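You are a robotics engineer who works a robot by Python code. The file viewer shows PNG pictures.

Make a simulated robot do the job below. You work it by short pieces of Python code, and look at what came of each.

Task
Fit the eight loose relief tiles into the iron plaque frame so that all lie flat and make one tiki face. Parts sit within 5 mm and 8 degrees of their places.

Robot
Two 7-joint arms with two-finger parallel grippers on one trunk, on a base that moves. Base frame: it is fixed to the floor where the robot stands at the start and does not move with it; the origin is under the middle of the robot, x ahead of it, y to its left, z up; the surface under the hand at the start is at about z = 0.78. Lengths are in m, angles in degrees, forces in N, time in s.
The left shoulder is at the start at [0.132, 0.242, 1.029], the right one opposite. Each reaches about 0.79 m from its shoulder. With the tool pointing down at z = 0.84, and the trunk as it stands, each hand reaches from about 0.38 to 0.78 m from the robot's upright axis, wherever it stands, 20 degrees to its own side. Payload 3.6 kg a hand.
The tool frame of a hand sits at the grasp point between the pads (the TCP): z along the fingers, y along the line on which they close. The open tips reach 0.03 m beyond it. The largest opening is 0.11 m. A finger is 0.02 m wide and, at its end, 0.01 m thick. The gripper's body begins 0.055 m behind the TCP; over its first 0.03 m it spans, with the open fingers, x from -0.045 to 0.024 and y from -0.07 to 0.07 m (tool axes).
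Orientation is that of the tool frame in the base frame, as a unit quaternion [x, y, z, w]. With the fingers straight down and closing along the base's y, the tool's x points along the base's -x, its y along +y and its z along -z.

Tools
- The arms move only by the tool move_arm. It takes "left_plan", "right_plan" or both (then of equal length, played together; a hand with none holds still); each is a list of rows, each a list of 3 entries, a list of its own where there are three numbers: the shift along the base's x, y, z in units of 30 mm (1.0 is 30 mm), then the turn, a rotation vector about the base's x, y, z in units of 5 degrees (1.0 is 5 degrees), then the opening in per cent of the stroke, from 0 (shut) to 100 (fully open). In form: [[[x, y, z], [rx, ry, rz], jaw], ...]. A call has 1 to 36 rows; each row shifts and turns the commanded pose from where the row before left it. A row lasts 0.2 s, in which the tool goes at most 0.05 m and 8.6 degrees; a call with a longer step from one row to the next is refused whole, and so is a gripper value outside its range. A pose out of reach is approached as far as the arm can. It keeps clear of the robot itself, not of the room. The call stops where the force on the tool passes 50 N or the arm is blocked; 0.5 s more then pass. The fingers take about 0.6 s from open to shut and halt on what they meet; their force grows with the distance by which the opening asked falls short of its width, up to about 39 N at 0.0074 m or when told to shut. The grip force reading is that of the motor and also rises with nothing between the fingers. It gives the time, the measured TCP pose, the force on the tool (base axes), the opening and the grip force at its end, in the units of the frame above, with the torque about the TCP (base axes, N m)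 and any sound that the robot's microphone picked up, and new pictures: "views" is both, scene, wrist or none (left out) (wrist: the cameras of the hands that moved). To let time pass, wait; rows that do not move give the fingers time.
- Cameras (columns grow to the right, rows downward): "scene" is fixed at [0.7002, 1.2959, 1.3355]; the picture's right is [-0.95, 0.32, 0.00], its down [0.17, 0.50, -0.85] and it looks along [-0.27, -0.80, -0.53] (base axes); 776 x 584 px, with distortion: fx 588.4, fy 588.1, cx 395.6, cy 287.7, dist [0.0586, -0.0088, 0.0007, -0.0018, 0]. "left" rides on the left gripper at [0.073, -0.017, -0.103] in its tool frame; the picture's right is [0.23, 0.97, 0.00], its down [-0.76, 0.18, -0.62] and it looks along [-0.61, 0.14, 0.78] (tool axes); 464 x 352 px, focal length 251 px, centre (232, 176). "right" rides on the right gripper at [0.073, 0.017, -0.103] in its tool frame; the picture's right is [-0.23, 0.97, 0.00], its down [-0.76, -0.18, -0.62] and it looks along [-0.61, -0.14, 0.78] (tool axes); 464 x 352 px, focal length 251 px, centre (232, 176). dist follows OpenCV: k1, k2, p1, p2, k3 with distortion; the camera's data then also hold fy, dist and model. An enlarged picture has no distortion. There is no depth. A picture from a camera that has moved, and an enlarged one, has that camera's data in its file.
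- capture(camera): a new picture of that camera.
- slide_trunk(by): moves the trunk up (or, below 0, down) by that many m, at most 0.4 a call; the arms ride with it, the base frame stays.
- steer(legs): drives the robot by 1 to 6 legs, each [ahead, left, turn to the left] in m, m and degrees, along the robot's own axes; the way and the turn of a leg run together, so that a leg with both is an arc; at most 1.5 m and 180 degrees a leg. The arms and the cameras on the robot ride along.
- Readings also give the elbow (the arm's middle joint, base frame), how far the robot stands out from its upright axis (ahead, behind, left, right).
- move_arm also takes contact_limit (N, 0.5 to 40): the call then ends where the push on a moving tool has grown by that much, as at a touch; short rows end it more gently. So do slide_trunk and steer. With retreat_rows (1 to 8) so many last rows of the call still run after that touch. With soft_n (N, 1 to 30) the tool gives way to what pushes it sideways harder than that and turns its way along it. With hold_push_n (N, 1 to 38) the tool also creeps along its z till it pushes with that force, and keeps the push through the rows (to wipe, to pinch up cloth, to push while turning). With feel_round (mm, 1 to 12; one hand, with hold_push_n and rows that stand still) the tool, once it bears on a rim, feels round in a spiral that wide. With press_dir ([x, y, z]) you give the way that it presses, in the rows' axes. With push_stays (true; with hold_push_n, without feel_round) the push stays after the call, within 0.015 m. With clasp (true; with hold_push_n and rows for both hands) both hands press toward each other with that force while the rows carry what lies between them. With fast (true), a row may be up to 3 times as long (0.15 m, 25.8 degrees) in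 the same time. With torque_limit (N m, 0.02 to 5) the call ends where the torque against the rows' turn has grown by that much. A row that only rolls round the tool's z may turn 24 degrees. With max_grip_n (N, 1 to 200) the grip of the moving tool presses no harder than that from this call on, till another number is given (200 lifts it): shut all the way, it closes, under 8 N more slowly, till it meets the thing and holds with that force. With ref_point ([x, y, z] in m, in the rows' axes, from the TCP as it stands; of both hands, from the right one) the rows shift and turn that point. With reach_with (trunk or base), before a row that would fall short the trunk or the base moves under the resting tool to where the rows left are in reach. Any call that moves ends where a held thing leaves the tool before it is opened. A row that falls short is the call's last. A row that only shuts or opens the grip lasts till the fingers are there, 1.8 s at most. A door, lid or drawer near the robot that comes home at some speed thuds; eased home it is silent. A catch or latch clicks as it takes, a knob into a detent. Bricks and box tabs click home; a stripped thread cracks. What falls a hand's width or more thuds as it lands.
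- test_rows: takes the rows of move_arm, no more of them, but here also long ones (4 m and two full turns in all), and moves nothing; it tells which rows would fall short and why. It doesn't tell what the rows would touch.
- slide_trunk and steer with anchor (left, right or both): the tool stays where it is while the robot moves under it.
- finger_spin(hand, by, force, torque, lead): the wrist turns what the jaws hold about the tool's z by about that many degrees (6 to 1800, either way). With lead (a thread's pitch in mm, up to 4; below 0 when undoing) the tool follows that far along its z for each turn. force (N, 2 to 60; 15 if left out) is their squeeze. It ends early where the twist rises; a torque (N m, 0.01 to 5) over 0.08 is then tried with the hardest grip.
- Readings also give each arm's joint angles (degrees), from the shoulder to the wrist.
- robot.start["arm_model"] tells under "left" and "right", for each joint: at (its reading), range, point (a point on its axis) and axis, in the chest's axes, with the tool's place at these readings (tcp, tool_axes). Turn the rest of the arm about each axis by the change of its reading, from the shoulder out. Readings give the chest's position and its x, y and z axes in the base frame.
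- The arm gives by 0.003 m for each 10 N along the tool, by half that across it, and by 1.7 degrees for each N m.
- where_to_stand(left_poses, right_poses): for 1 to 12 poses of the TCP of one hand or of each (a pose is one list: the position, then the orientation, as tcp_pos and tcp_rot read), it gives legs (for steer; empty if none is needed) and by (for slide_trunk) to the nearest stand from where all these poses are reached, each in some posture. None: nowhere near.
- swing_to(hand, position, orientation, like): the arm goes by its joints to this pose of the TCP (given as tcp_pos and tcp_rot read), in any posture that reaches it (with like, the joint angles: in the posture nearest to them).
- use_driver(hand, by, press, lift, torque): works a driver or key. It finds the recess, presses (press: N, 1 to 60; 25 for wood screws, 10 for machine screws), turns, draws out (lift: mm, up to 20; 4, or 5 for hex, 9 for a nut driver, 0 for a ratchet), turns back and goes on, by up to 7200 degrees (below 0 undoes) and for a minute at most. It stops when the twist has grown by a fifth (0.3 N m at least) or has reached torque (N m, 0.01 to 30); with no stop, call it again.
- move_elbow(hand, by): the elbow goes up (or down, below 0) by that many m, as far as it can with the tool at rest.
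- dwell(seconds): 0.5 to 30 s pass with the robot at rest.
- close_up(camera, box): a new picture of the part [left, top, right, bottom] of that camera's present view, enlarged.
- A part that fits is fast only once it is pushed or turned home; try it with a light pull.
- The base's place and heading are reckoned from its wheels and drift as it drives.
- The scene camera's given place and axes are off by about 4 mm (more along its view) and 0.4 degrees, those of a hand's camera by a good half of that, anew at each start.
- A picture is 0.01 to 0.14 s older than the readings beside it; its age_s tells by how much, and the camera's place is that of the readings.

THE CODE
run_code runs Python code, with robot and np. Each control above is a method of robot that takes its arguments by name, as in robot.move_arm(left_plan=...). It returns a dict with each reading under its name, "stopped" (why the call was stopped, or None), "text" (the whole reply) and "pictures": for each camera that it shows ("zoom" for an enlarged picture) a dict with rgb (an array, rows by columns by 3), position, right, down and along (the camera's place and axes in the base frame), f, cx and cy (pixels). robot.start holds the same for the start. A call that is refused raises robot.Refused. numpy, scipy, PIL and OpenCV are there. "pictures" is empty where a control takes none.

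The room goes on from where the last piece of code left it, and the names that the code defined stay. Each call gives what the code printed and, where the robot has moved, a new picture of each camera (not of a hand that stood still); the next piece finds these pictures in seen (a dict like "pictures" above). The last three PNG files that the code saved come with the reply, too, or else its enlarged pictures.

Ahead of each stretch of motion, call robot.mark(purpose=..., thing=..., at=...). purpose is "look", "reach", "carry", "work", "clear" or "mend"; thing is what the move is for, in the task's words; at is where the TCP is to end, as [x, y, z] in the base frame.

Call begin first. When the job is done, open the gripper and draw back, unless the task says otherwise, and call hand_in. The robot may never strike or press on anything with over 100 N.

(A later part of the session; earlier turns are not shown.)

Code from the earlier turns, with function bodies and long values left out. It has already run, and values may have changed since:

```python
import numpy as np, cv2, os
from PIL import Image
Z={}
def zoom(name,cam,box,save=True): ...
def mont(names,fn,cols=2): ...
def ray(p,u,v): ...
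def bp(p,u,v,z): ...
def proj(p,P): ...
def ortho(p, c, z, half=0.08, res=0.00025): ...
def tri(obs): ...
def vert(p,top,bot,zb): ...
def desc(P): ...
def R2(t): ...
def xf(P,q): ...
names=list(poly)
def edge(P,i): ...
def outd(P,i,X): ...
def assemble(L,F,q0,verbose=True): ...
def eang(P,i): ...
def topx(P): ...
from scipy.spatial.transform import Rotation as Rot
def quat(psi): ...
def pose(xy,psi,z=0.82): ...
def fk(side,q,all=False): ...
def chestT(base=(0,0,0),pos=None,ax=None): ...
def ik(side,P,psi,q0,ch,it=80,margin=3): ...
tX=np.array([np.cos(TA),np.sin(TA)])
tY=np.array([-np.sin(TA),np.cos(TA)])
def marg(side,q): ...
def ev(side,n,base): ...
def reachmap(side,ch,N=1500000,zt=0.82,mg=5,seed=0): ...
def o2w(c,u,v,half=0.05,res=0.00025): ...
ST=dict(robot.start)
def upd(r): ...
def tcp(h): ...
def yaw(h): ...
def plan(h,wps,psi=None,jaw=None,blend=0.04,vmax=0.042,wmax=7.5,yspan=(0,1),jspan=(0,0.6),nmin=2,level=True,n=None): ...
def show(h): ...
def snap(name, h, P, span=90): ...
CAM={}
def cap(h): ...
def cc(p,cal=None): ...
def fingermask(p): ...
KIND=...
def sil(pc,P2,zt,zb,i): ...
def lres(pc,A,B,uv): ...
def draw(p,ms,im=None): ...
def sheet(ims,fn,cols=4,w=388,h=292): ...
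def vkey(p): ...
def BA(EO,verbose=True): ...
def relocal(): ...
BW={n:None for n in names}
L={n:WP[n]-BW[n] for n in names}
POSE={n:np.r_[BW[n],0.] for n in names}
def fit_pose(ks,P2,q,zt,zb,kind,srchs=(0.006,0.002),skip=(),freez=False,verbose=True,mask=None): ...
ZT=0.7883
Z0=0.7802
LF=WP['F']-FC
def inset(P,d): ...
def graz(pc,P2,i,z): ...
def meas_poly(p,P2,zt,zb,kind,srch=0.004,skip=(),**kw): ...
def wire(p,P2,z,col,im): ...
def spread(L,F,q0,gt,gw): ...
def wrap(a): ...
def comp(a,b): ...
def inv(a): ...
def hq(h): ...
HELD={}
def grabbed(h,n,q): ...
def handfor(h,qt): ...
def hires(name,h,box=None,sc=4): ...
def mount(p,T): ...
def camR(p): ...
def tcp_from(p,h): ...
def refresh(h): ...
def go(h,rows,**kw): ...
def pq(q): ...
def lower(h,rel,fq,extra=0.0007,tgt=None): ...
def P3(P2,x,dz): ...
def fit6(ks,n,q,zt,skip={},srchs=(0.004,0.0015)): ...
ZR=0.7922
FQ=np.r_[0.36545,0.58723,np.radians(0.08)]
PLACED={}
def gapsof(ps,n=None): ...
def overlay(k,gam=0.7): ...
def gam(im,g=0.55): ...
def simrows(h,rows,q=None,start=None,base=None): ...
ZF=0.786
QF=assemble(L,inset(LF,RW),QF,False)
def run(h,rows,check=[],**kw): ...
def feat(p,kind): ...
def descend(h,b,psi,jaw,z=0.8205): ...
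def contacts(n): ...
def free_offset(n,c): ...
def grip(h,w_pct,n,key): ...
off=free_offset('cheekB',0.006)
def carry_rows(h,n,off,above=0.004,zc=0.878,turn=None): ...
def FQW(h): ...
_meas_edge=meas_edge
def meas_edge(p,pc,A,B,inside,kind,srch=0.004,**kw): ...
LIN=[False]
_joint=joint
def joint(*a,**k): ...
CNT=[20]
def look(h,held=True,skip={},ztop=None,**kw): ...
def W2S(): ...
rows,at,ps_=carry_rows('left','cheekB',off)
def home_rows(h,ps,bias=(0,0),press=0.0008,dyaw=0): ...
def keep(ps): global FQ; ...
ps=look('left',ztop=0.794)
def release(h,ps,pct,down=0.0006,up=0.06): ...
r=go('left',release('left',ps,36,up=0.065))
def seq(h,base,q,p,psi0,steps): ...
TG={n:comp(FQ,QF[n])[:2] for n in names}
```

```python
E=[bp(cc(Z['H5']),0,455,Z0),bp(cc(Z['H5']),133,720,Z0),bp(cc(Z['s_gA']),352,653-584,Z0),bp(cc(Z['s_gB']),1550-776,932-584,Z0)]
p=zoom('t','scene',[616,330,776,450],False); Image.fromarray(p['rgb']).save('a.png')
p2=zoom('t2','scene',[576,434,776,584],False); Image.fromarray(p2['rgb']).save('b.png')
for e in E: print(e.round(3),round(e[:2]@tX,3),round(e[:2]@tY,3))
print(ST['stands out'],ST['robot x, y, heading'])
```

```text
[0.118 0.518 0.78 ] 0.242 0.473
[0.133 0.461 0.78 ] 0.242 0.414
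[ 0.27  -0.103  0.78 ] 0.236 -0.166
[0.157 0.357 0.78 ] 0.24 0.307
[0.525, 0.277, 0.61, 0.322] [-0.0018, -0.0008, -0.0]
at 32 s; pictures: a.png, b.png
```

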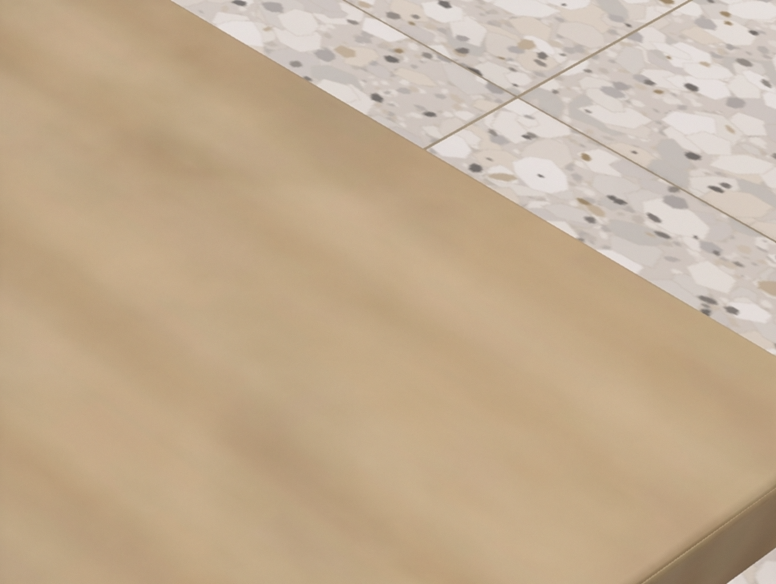

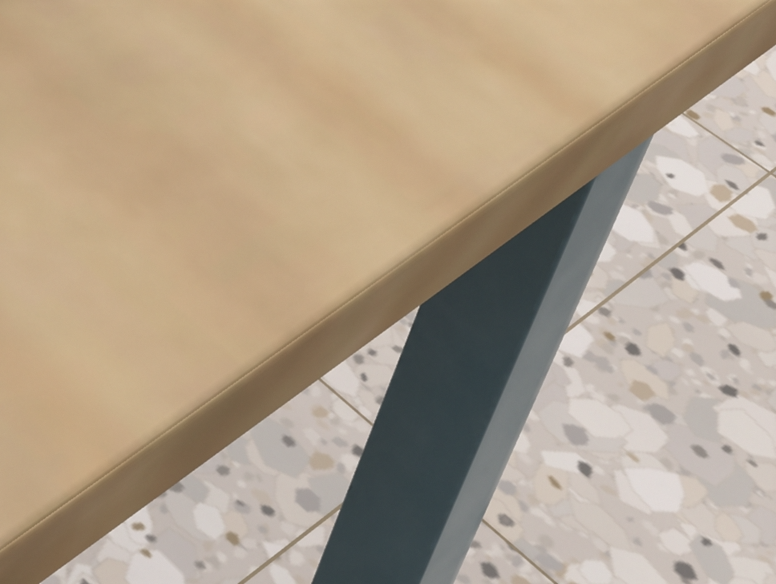

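```python
DR=np.zeros(3)
def drift_pic(p):
    Rz=Rot.from_euler('z',DR[2]); p['position']=Rz.apply(p['position'])+np.r_[DR[:2],0]
    for k in('right','down','along'): p[k]=Rz.apply(p[k])
    return p
_hires=hires
def hires(name,h,box=None,sc=4):
    p=_hires(name,h,box,sc)
    return drift_pic(p) if h!='scene' else p
def refresh(h):
    p=drift_pic(robot.capture(camera=h)['pictures'][h]); T=tcp_from(p,h); ST[h+'_tcp_pos']=T[0].round(5).tolist(); ST[h+'_tcp_rot']=T[1].as_quat().tolist(); p['hand']=h; CAM[h]=p
def torob(rows):
    Rz=Rot.from_euler('z',-DR[2]); return [[Rz.apply(d).tolist(),Rz.apply(w).tolist(),j] for d,w,j in rows]
_go=go
def go(h,rows,**kw): return _go(h,torob(rows),**kw)
robot.mark(purpose='reach',thing='spiral cheek tile',at=[0.4847,0.8625,0.82])
r=upd(robot.steer(legs=[[-0.062,0.242,0]])); print(r['text'])
refresh('left'); refresh('right')
hires('H30','left'); Image.fromarray(Z['H30']['rgb']).save('a.png')
```

```text
clock: 34.0
left_tcp_pos: [0.2623, 0.7696, 0.8914]
left_tcp_rot: [-0.208, 0.978, 0.0, -0.001]
left_ft_force: [-0.4, 0.1, 0.7]
left_wrist_torque: [0.0, 0.0, 0.0]
left_grip_width: 0.0396
left_grip_force: 0.1
left_joint angles: [-43.4, 67.8, 80.5, 120.3, 145.0, -142.1, 88.3]
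left_elbow: [-0.0115, 0.7825, 0.9858]
right_tcp_pos: [0.4045, 0.2541, 1.0643]
right_tcp_rot: [-0.001, 1.0, -0.001, 0.0]
right_ft_force: [0.1, 0.4, -0.5]
right_wrist_torque: [-0.01, 0.01, 0.01]
right_grip_width: 0.11
right_grip_force: 0.1
right_joint angles: [144.3, 9.4, -93.1, 87.2, -93.3, 116.2, -140.5]
right_elbow: [0.3215, -0.0214, 1.2154]
trunk travel left (down, up): [-0.151, 0.613]
robot x, y, heading: [-0.0656, 0.2398, 0.1]
stands out: [0.525, 0.302, 0.61, 0.321]
chest position: [0.0495, 0.2406, 1.0375]
chest axes: [[0.95, 0.003, -0.3123], [-0.0034, 1.0, -0.0006], [0.3123, 0.0016, 0.95]]
at 34 s; pictures: scene, right, left, a.png
```

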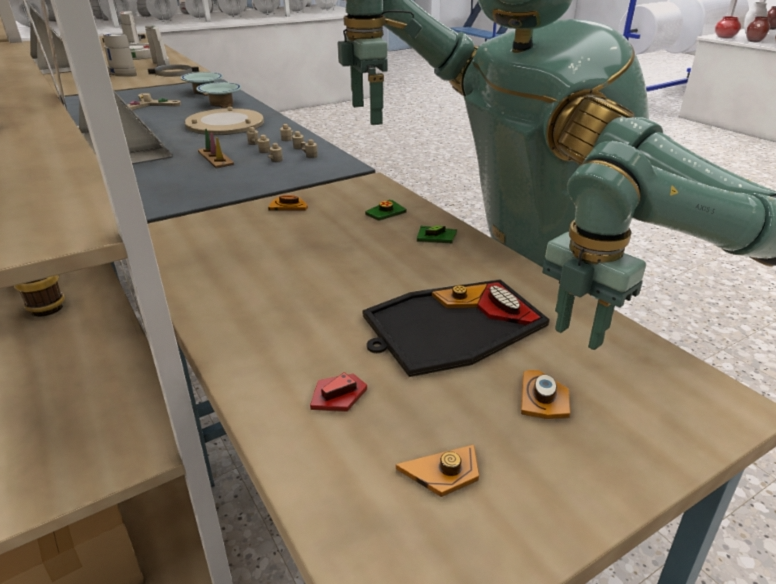

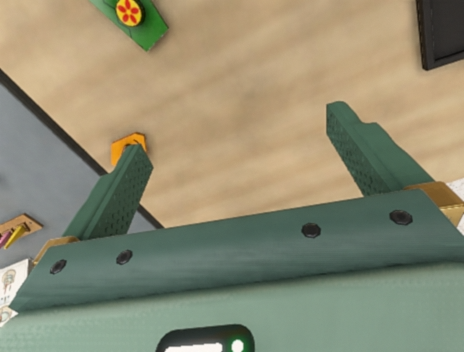

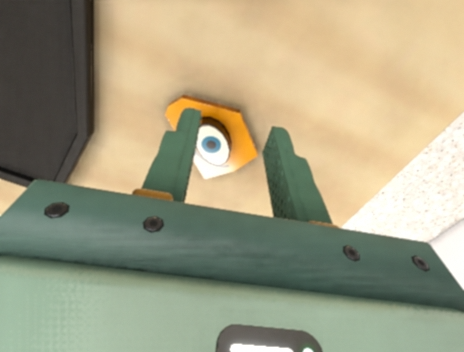

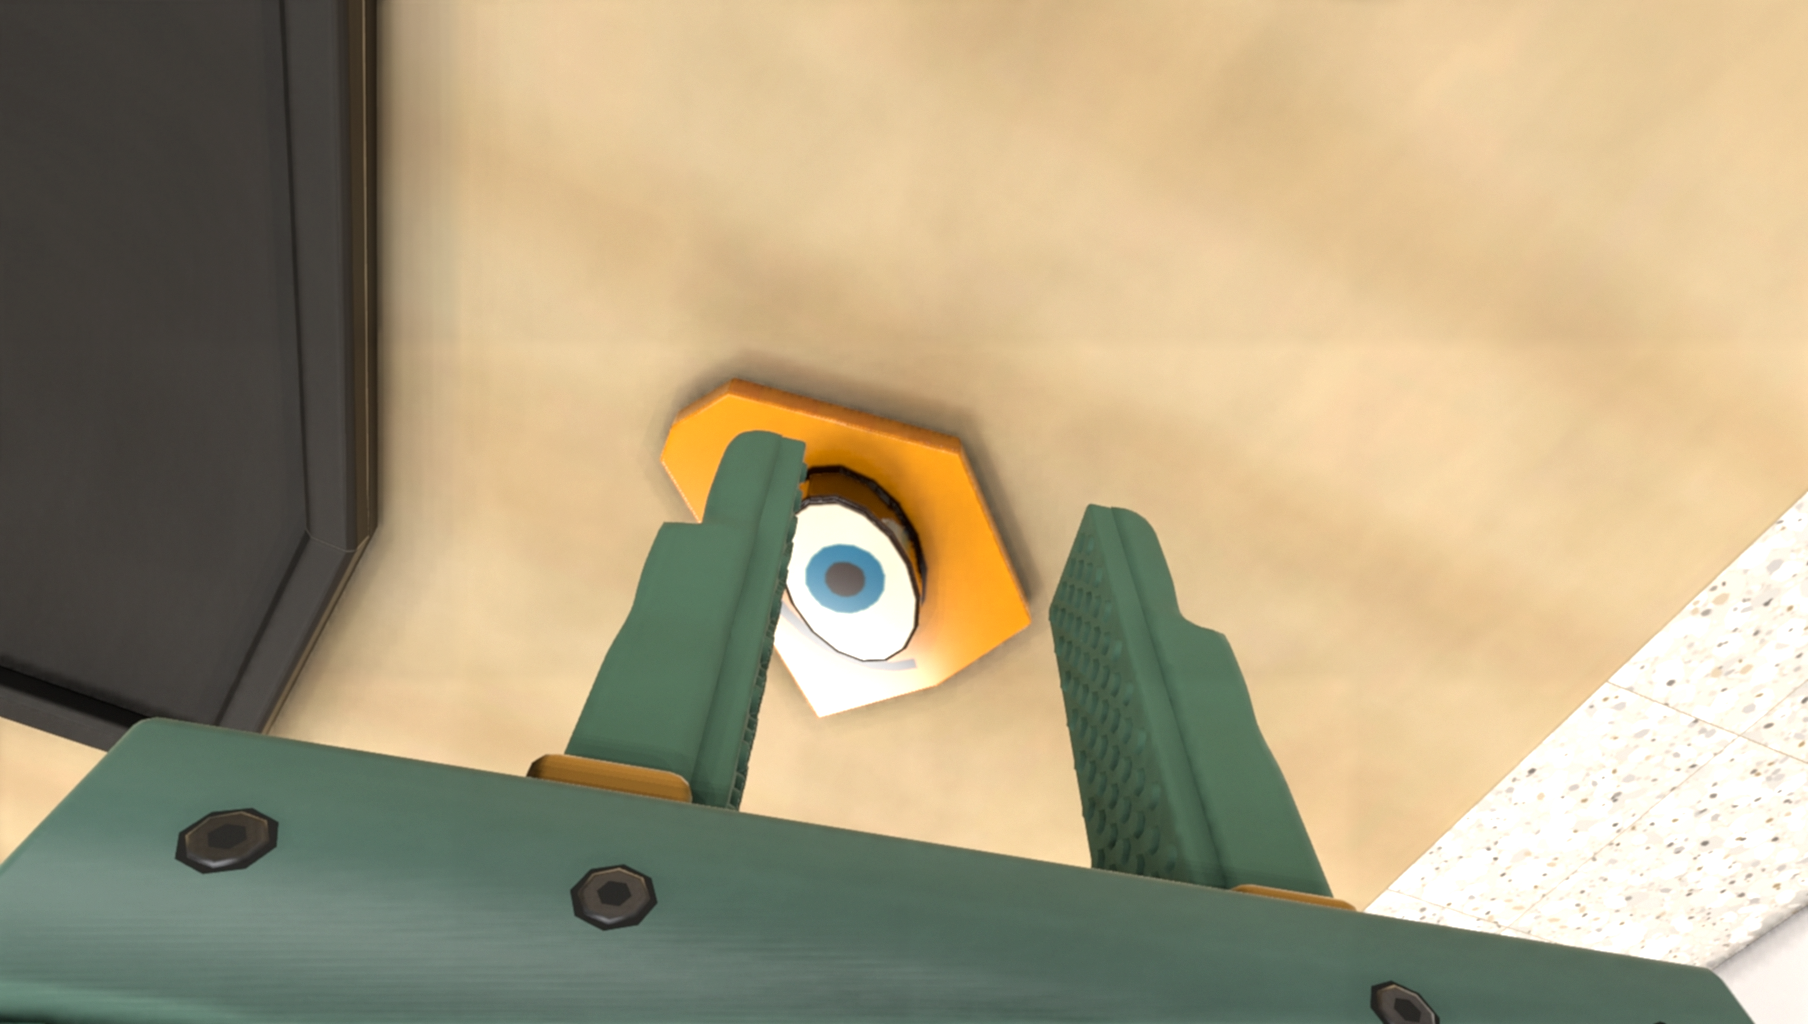

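```python
qe=fit_pose(['H30'],L['eyeA'],POSE['eyeA'],ZT,Z0,'orange',(0.008,0.003,0.001)); print(pq(POSE['eyeA']))
qf=fit_pose(['H30'],LF,FQ,ZR,Z0,'dark',(0.006,0.002)); print(pq(FQ))
hires('R30','right',[0,0,464,170])
qg=fit_pose(['R30'],L['gA'],POSE['gA'],ZT,Z0,'green',(0.008,0.003,0.001)); print(pq(POSE['gA']))
qf2=fit_pose(['R30'],LF,FQ,ZR,Z0,'dark',(0.006,0.002))
qb=fit_pose(['R30'],L['eyeB'],POSE['eyeB'],ZT,Z0,'orange',(0.008,0.003,0.001)); print(pq(POSE['eyeB']))
Image.fromarray(Z['R30']['rgb']).save('a.png')
```

```text
fit [309.94 782.69] 0.26 dz -0.00 [(0, 12, [0.05, 0.04]), (2, 71, [-0.03, 0.09]), (4, 42, [0.29, -0.02])]
(array([312.15, 783.83]), np.float64(0.0))
fit [362.71 585.88] -0.24 dz 0.00 [(3, 130, [-0.02, -0.66]), (4, 118, [0.58, -0.03]), (5, 30, [0.02, -0.1])]
(array([365.38, 587.4 ]), np.float64(0.1))
fit [333.58 138.79] 0.08 dz -0.00 [(0, 30, [1.22, 1.17]), (3, 50, [0.11, 0.04]), (4, 49, [-0.06, 0.03])]
(array([331.72, 139.66]), np.float64(0.0))
fit [365.44 588.14] 0.16 dz 0.00 [(0, 138, [-0.01, 0.01]), (5, 29, [0.05, -0.05])]
fit [531.36  33.69] 0.1 dz -0.00 [(0, 73, [-0.21, -0.14]), (1, 20, [0.25, 0.11]), (2, 54, [0.02, -0.07]), (5, 64, [0.02, 0.13])]
(array([530.28,  32.31]), np.float64(0.0))
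at 34 s; pictures: a.png
```

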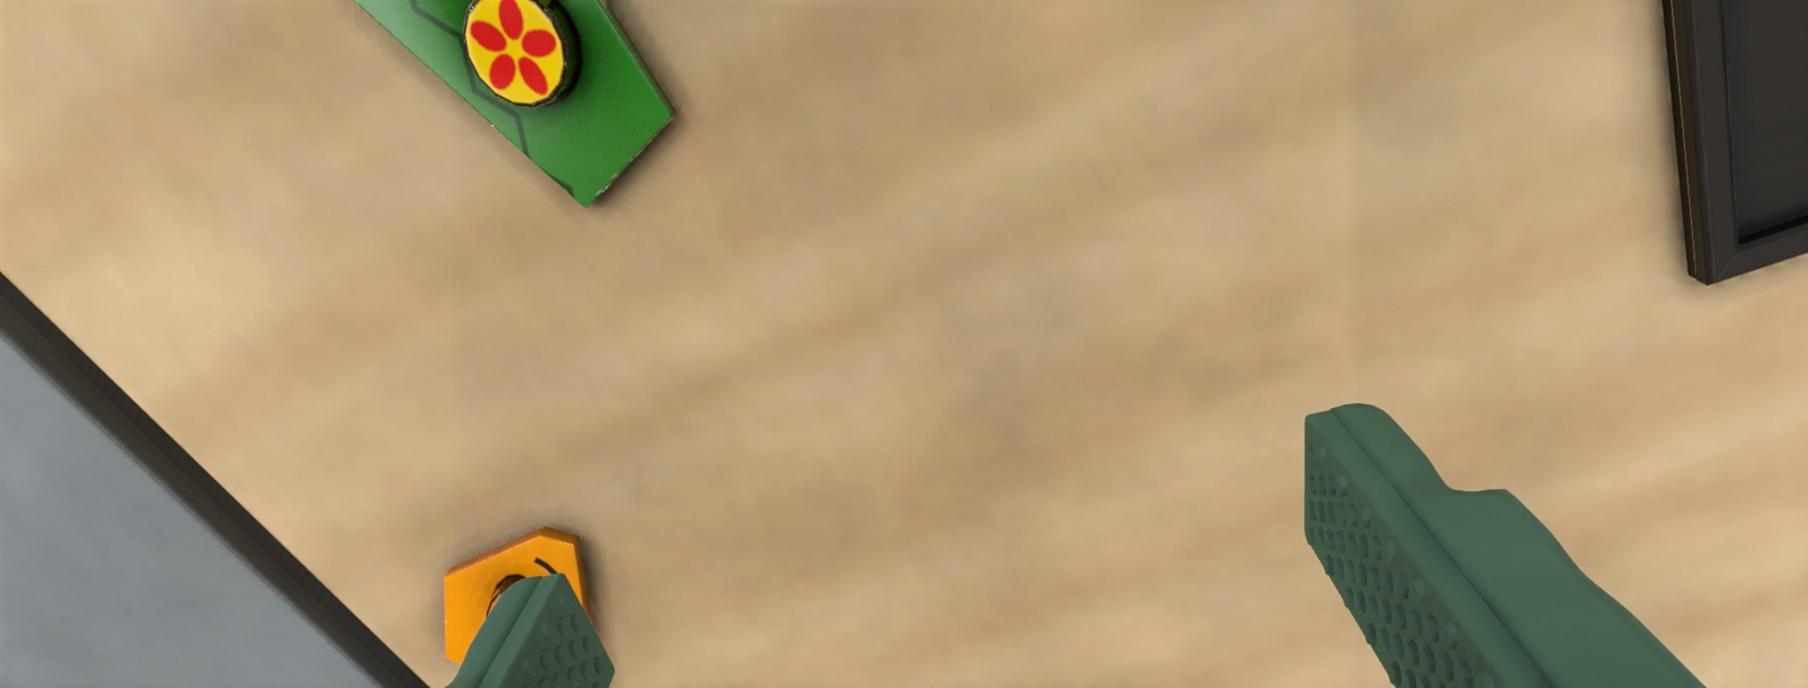

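```python
DR=np.array([0.0012,0.0006,0]); refresh('left')
def reach(h,n,psi,pct,thing,zc=0.885,up=False,zh=0.85):
    p0,_=tcp(h); b=POSE[n][:2]; w=[[b[0],b[1],zc],[b[0],b[1],zh]]
    if p0[2]<0.86: w=[[p0[0],p0[1],zc]]+w
    rows=plan(h,w,psi,pct,blend=0.03,yspan=(0.1 if p0[2]<0.86 else 0,0.92),jspan=(0.25,0.6),wmax=8)
    robot.mark(purpose='reach',thing=thing,at=[float(b[0]),float(b[1]),0.8205])
    r=run(h,rows,check=[[[0,0,-(zh-0.82)/0.03],[0,0,0],pct]])
    CNT[0]+=1; k='P%d'%CNT[0]; hires(k,h,[116,0,340,170])
    q=fit_pose([k],L[n],POSE[n],ZT,Z0,KIND[n],(0.004,0.002,0.001)); print('expected',pq(POSE[n]))
    Image.fromarray(wire(Z[k],xf(L[n],q),ZT,(0,255,255),draw(Z[k],[m for _,m in fit_pose.M]))).save('a.png'); reach.k=k
    return q
q=reach('left','cheekA',100,38,'spiral cheek tile')
```

```text
every row is in reach (array([-62., 114.,  66.,  52., 132., -98., 114.]), np.float64(0.1), array([0.218, 0.757, 1.047]), np.float64(0.985))
13 rows ["left joints allow a turn about the tool's z of: [290.0, -60.0]"] elbow [0.2129, 0.7584, 1.0614]
left pos [0.4848, 0.86482, 0.84964] ypr [99.78 -0.24  0.13] F [0.6, -0.2, -0.2] w 0.0411 gf 0.1 q [-55.3, 113.6, 63.0, 53.4, 133.7, -102.1, 116.3] chest [0.0508, 0.2392, 1.0367]
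fit [484.4  865.15] 0.05 dz 0.00 [(0, 143, [-0.04, -0.04]), (1, 45, [-0.3, 0.05]), (2, 65, [-0.02, 0.03]), (3, 59, [0.04, -0.22])]
expected (array([484.65, 862.48]), np.float64(0.0))
at 37 s; pictures: scene, left, a.png
```

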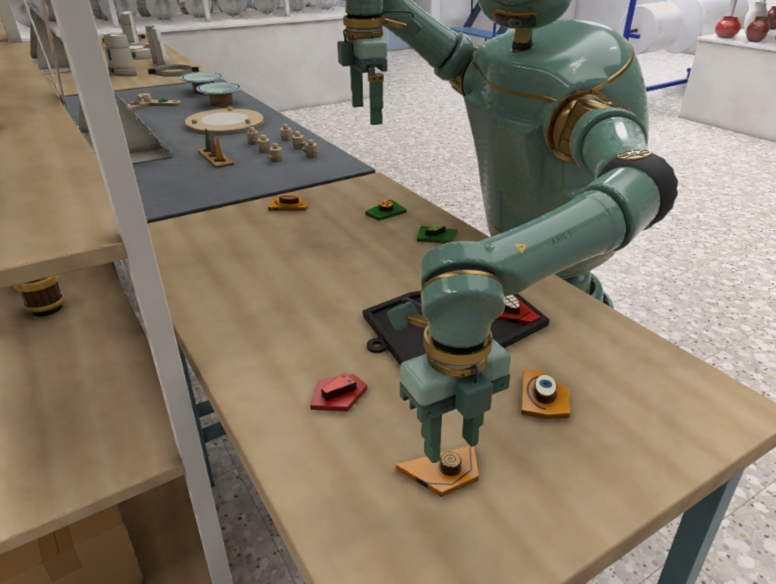

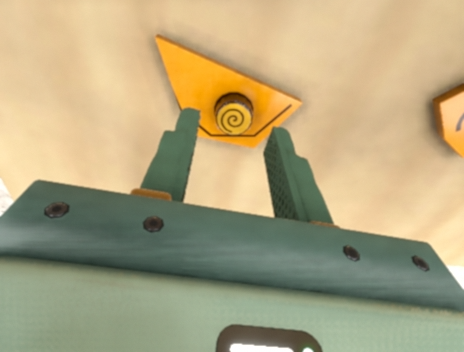

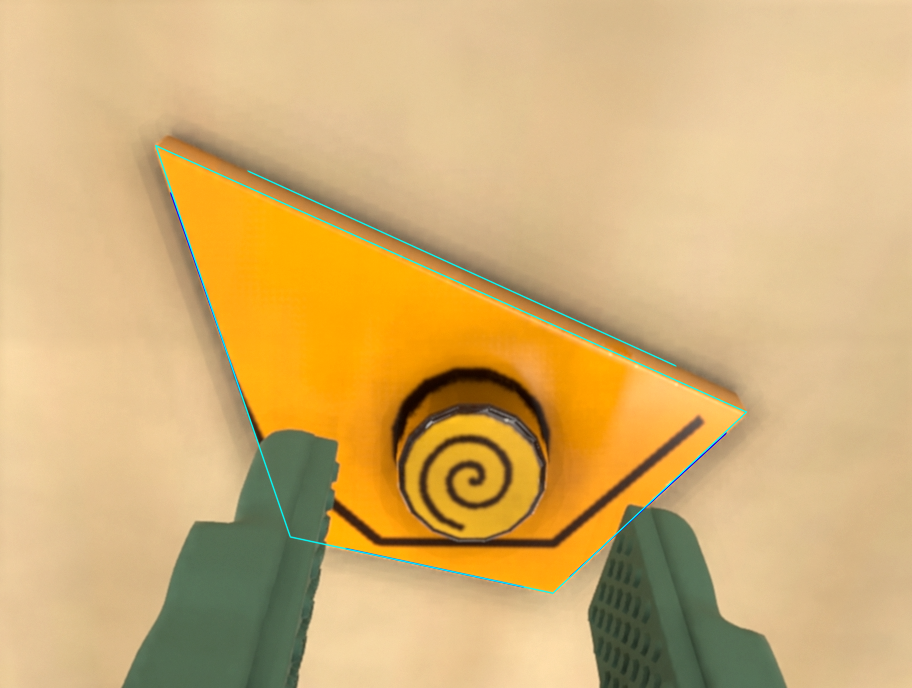

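```python
def take(h,n,q,psi,pct,z=0.8205):
    r=go(h,descend(h,q[:2],psi,pct,z),contact_limit=10)
    if r['stopped']: raise RuntimeError('stopped')
    CNT[0]+=1; k='P%d'%CNT[0]; hires(k,h,[116,0,340,170])
    q2=fit_pose([k],L[n],q,ZT,Z0,KIND[n],(0.003,0.001)); e=np.linalg.norm(q2[:2]-hq(h)[:2]); cnt=sum(m[3] for _,m in fit_pose.M); print('centre error',round(e*1000,1),cnt)
    if e>0.003 or cnt<90: raise RuntimeError('not centred')
    POSE[n]=q2; CNT[0]+=1
    return grip(h,0,n,'P%d'%CNT[0])
q=take('left','cheekA',q,None,38)
```

```text
descend [ -0.3   0.2 -29.1] 0
4 rows ["left joints allow a turn about the tool's z of: [280.0, -60.0]"] elbow [0.2161, 0.7604, 1.0551]
left pos [0.48486, 0.8619, 0.82051] ypr [99.76 -0.28  0.16] F [-0.1, -0.3, -0.7] w 0.0411 gf 0.0 q [-55.6, 114.0, 57.4, 54.1, 134.4, -95.4, 113.2] chest [0.0518, 0.2419, 1.0347]
fit [484.52 863.63] 0.1 dz -0.00 [(0, 143, [0.01, 0.04]), (1, 28, [-0.05, 0.05]), (2, 56, [0.04, 0.03]), (3, 55, [0.09, -0.07])]
centre error 1.6 282
1 rows ['left_mean force: [-0.22, -0.14, 0.01]', 'right_mean force: [-0.14, 0.07, -0.05]', "left joints allow a turn about the tool's z of: [280.0, -60.0]"] elbow [0.2145, 0.757, 1.0546]
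left pos [0.48475, 0.86338, 0.82024] ypr [ 9.981e+01 -3.000e-02  0.000e+00] F [-0.2, 0.3, -0.4] w 0.0241 gf 22.8 q [-55.8, 113.9, 57.4, 54.0, 134.5, -95.1, 112.8] chest [0.0518, 0.242, 1.0347]
fit [484.65 865.08] 0.2 dz 0.00 [(0, 143, [-0.12, -0.12]), (1, 29, [-0.23, -0.04]), (2, 44, [-0.03, -0.03]), (3, 69, [-0.05, -0.32])]
rel [ 1.7 -0.2] -99.6 dz 0.03193999999999997
at 40 s; pictures: scene, left, a.png
```

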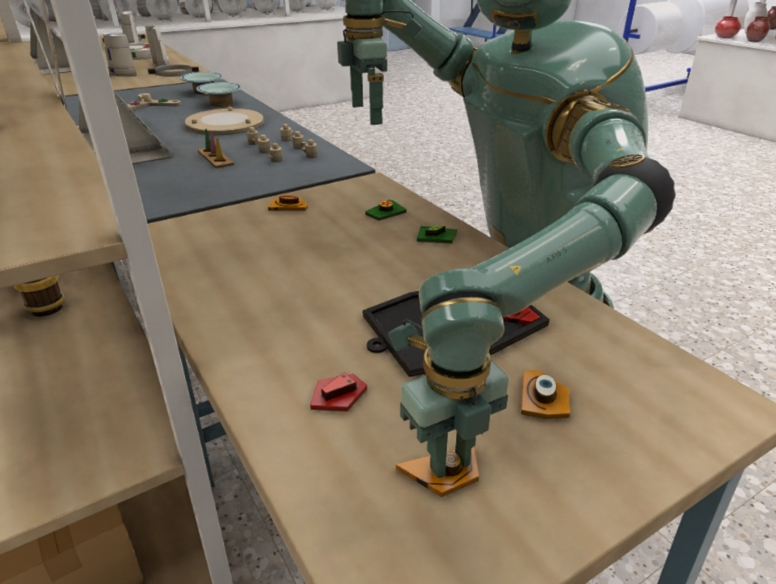

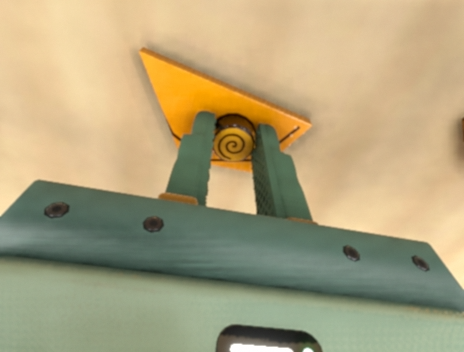

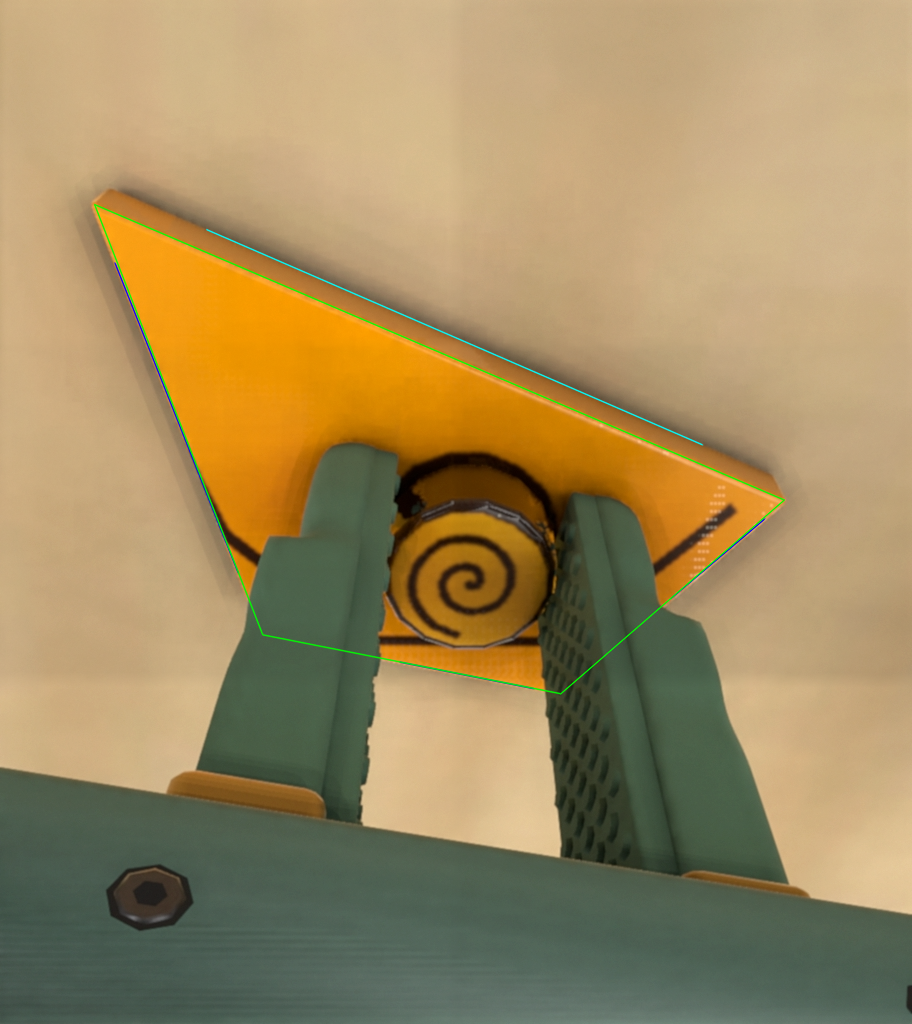

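```python
off=free_offset('cheekA',0.006)
rows,at,ps_=carry_rows('left','cheekA',off,turn=-161)
robot.mark(purpose='carry',thing='spiral cheek tile',at=[float(v) for v in comp(FQ,QF['cheekA'])[:2]]+[0.826])
r=run('left',rows); print(at,ps_)
ps=look('left')
```

```text
offset [12.7 -2.2] True
every row is in reach (array([ -46.,   88.,   63.,  132.,  123., -109.,   14.]), np.float64(0.0), array([0.089, 0.796, 1.024]), np.float64(1.024))
26 rows ["left joints allow a turn about the tool's z of: [180.0, -160.0]"] elbow [0.088, 0.7954, 1.0246]
left pos [0.32675, 0.63194, 0.83191] ypr [-6.093e+01 -8.000e-02  1.000e-02] F [-0.1, -0.4, -1.3] w 0.0241 gf 22.4 q [-34.7, 87.8, 51.1, 132.0, 122.9, -108.9, 14.1] chest [0.0494, 0.241, 1.0388]
[0.32793270136039, 0.6322932141627563, 0.82994] -61.45241733163009
H26 cam shift (world) [-0.32 -1.05 -1.33] [-0.04 -0.06  0.05]
H26 F2:-0.0,-0.1 F3:0.1,0.1 F4:0.1,0.0 F5:-0.1,-0.1 I5:0.2,0.2 mouth0:0.0,-0.0 mouth3:-0.3,-0.2 mouth4:0.2,-0.2 mouth5:0.0,-0.0 cheekB2:-0.2,-0.2 cheekA0:-0.2,-0.1 cheekA1:-0.1,0.0 cheekA2:0.1,0.1 cheekA3:-0.2,-0.5
S26a F0:-0.2,-0.1 F1:-0.2,-0.1 F2:-0.1,-0.0 F3:-0.1,-0.1 F4:-0.2,-0.2 F5:-0.1,-0.2 I0:0.1,0.1 I1:0.2,0.2 mouth0:-0.1,-0.4 cheekB0:-0.2,-0.3 cheekB2:-0.1,-0.2 cheekB3:0.1,-0.1 cheekA0:-0.2,-0.1 cheekA1:-0.0,-0.2 cheekA2:-0.2,-0.1 cheekA3:0.2,-0.1
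S26b F1:-0.2,-0.1 F2:-0.1,0.0 F3:-0.2,-0.1 mouth0:-0.2,-0.0 cheekB0:-0.2,-0.2 cheekB2:-0.0,-0.1 cheekB3:0.1,-0.0 cheekA0:-0.1,-0.0 cheekA1:0.0,-0.1 cheekA2:-0.2,-0.1 cheekA3:0.1,-0.2
frame (array([365.41, 587.29]), np.float64(0.11))
mouth off nominal [-0.03  0.21] 0.05
cheekB off nominal [-0.6  -0.21] -0.14
cheekA off nominal [11.19 -3.22] 0.35 ztop 799.6 tilt [-0.66  0.28]
gaps mouth0-F:[1.2 1.1] mouth1-F:[1.3 1.1] mouth5-F:[1.7 1.7] mouth2-cheekA:[5.7 5.8] mouth4-cheekB:[1.3 1.5] cheekA0-F:[8.3 7.7] cheekB0-F:[0.9 1.3]
at 45 s; pictures: scene, left, a.png, b.png
```

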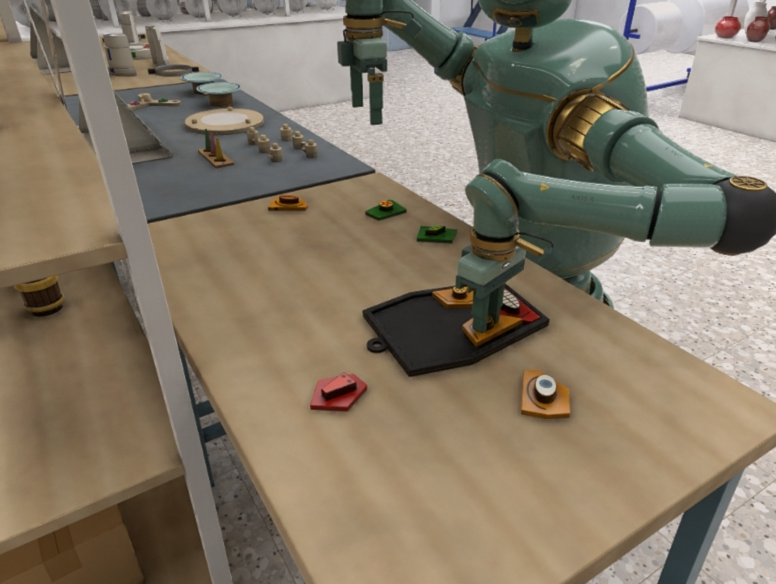

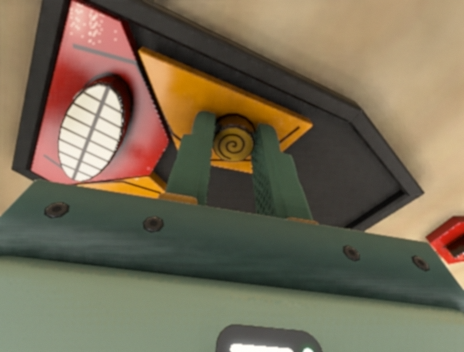

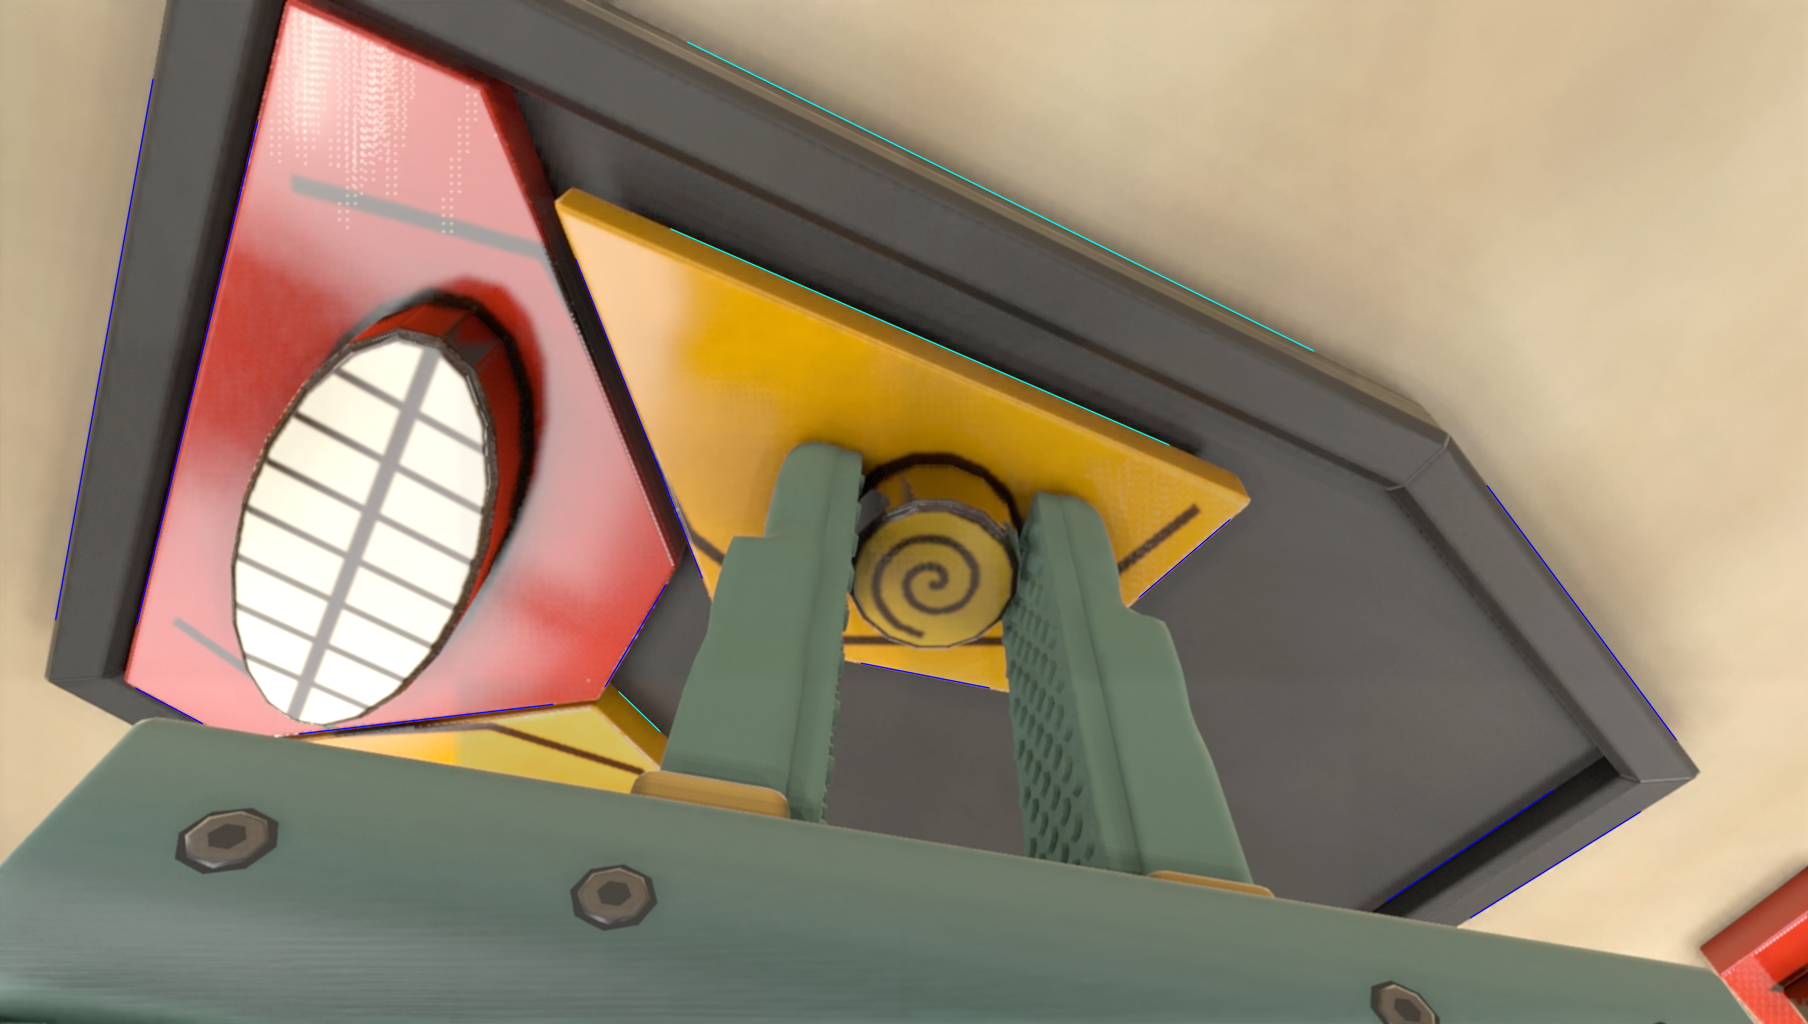

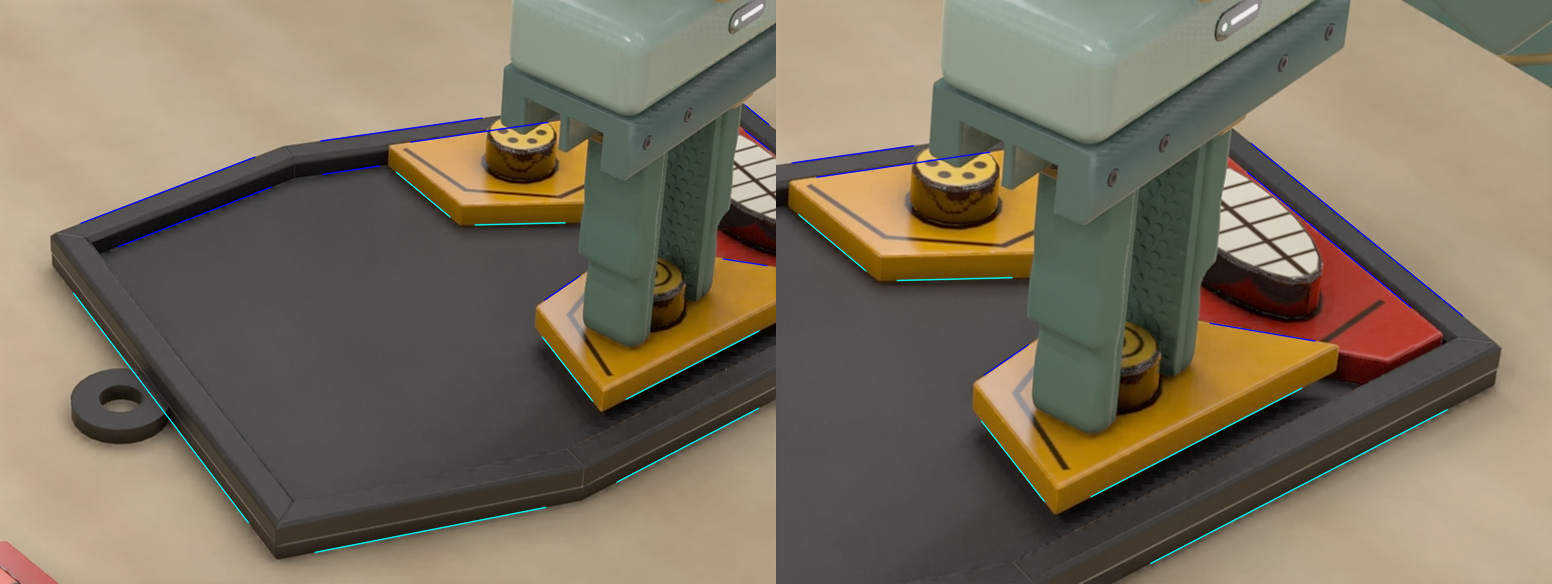

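```python
keep(ps)
r=go('left',home_rows('left',ps,(-0.4,-0.1),press=0.001),contact_limit=15); print(r['left_wrist_torque'])
ps=look('left',ztop=0.794)
```

```text
home [-11.6   3.1] -0.35 -6.61
8 rows ['left_mean force: [1.12, 0.38, 2.92]', 'right_mean force: [-0.18, 0.05, 0.44]', "left joints allow a turn about the tool's z of: [220.0, -160.0]"] elbow [0.0721, 0.797, 1.0137]
left pos [0.31608, 0.63544, 0.82474] ypr [-61.41  -0.23   0.17] F [1.5, -0.7, 3.8] w 0.0241 gf 22.9 q [-34.7, 84.5, 50.9, 133.9, 121.7, -110.1, 13.5] chest [0.0491, 0.2407, 1.0389]
[-0.04, -0.18, -0.03]
H27 cam shift (world) [-0.59 -1.51  0.5 ] [-0.02 -0.04  0.03]
H27 F2:-0.1,-0.1 F3:0.1,0.1 F4:0.0,-0.0 F5:-0.2,-0.1 I5:0.3,0.2 mouth0:-0.0,-0.0 mouth3:-0.2,-0.1 mouth4:0.0,0.0 cheekA0:0.1,0.1 cheekA1:0.5,-0.0 cheekA2:0.3,0.0 cheekA3:0.4,0.8
S27a F0:-0.3,-0.2 F1:-0.2,-0.1 F3:-0.1,-0.1 F4:-0.2,-0.2 F5:-0.1,-0.2 I0:0.1,0.1 I1:0.2,0.2 cheekB0:-0.1,-0.4 cheekB2:-0.1,-0.2 cheekB3:0.1,-0.1 cheekA0:0.1,0.2 cheekA1:-0.1,1.0 cheekA2:0.1,-0.1
S27b F1:-0.2,-0.1 F2:-0.1,0.1 F3:-0.2,-0.1 mouth0:-0.2,-0.0 cheekB0:-0.2,-0.0 cheekB2:-0.0,-0.2 cheekB3:0.1,-0.0 cheekA0:0.1,0.1 cheekA1:-0.1,0.8 cheekA2:0.1,-0.0 cheekA3:-0.1,0.8
frame (array([365.44, 587.31]), np.float64(0.16))
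mouth off nominal [-0.03  0.41] 0.05
cheekB off nominal [-0.69 -0.29] -0.16
cheekA off nominal [ 0.74 -2.83] -0.01 ztop 793.0 tilt [4.15 1.25]
gaps mouth0-F:[1.2 1.1] mouth1-F:[1.1 0.9] mouth5-F:[1.9 1.9] mouth2-cheekA:[-0.1 -0.4] mouth4-cheekB:[1.5 1.6] cheekA0-F:[4.4 4.3] cheekB0-F:[0.8 1.3]
at 47 s; pictures: scene, left, a.png, b.png
```

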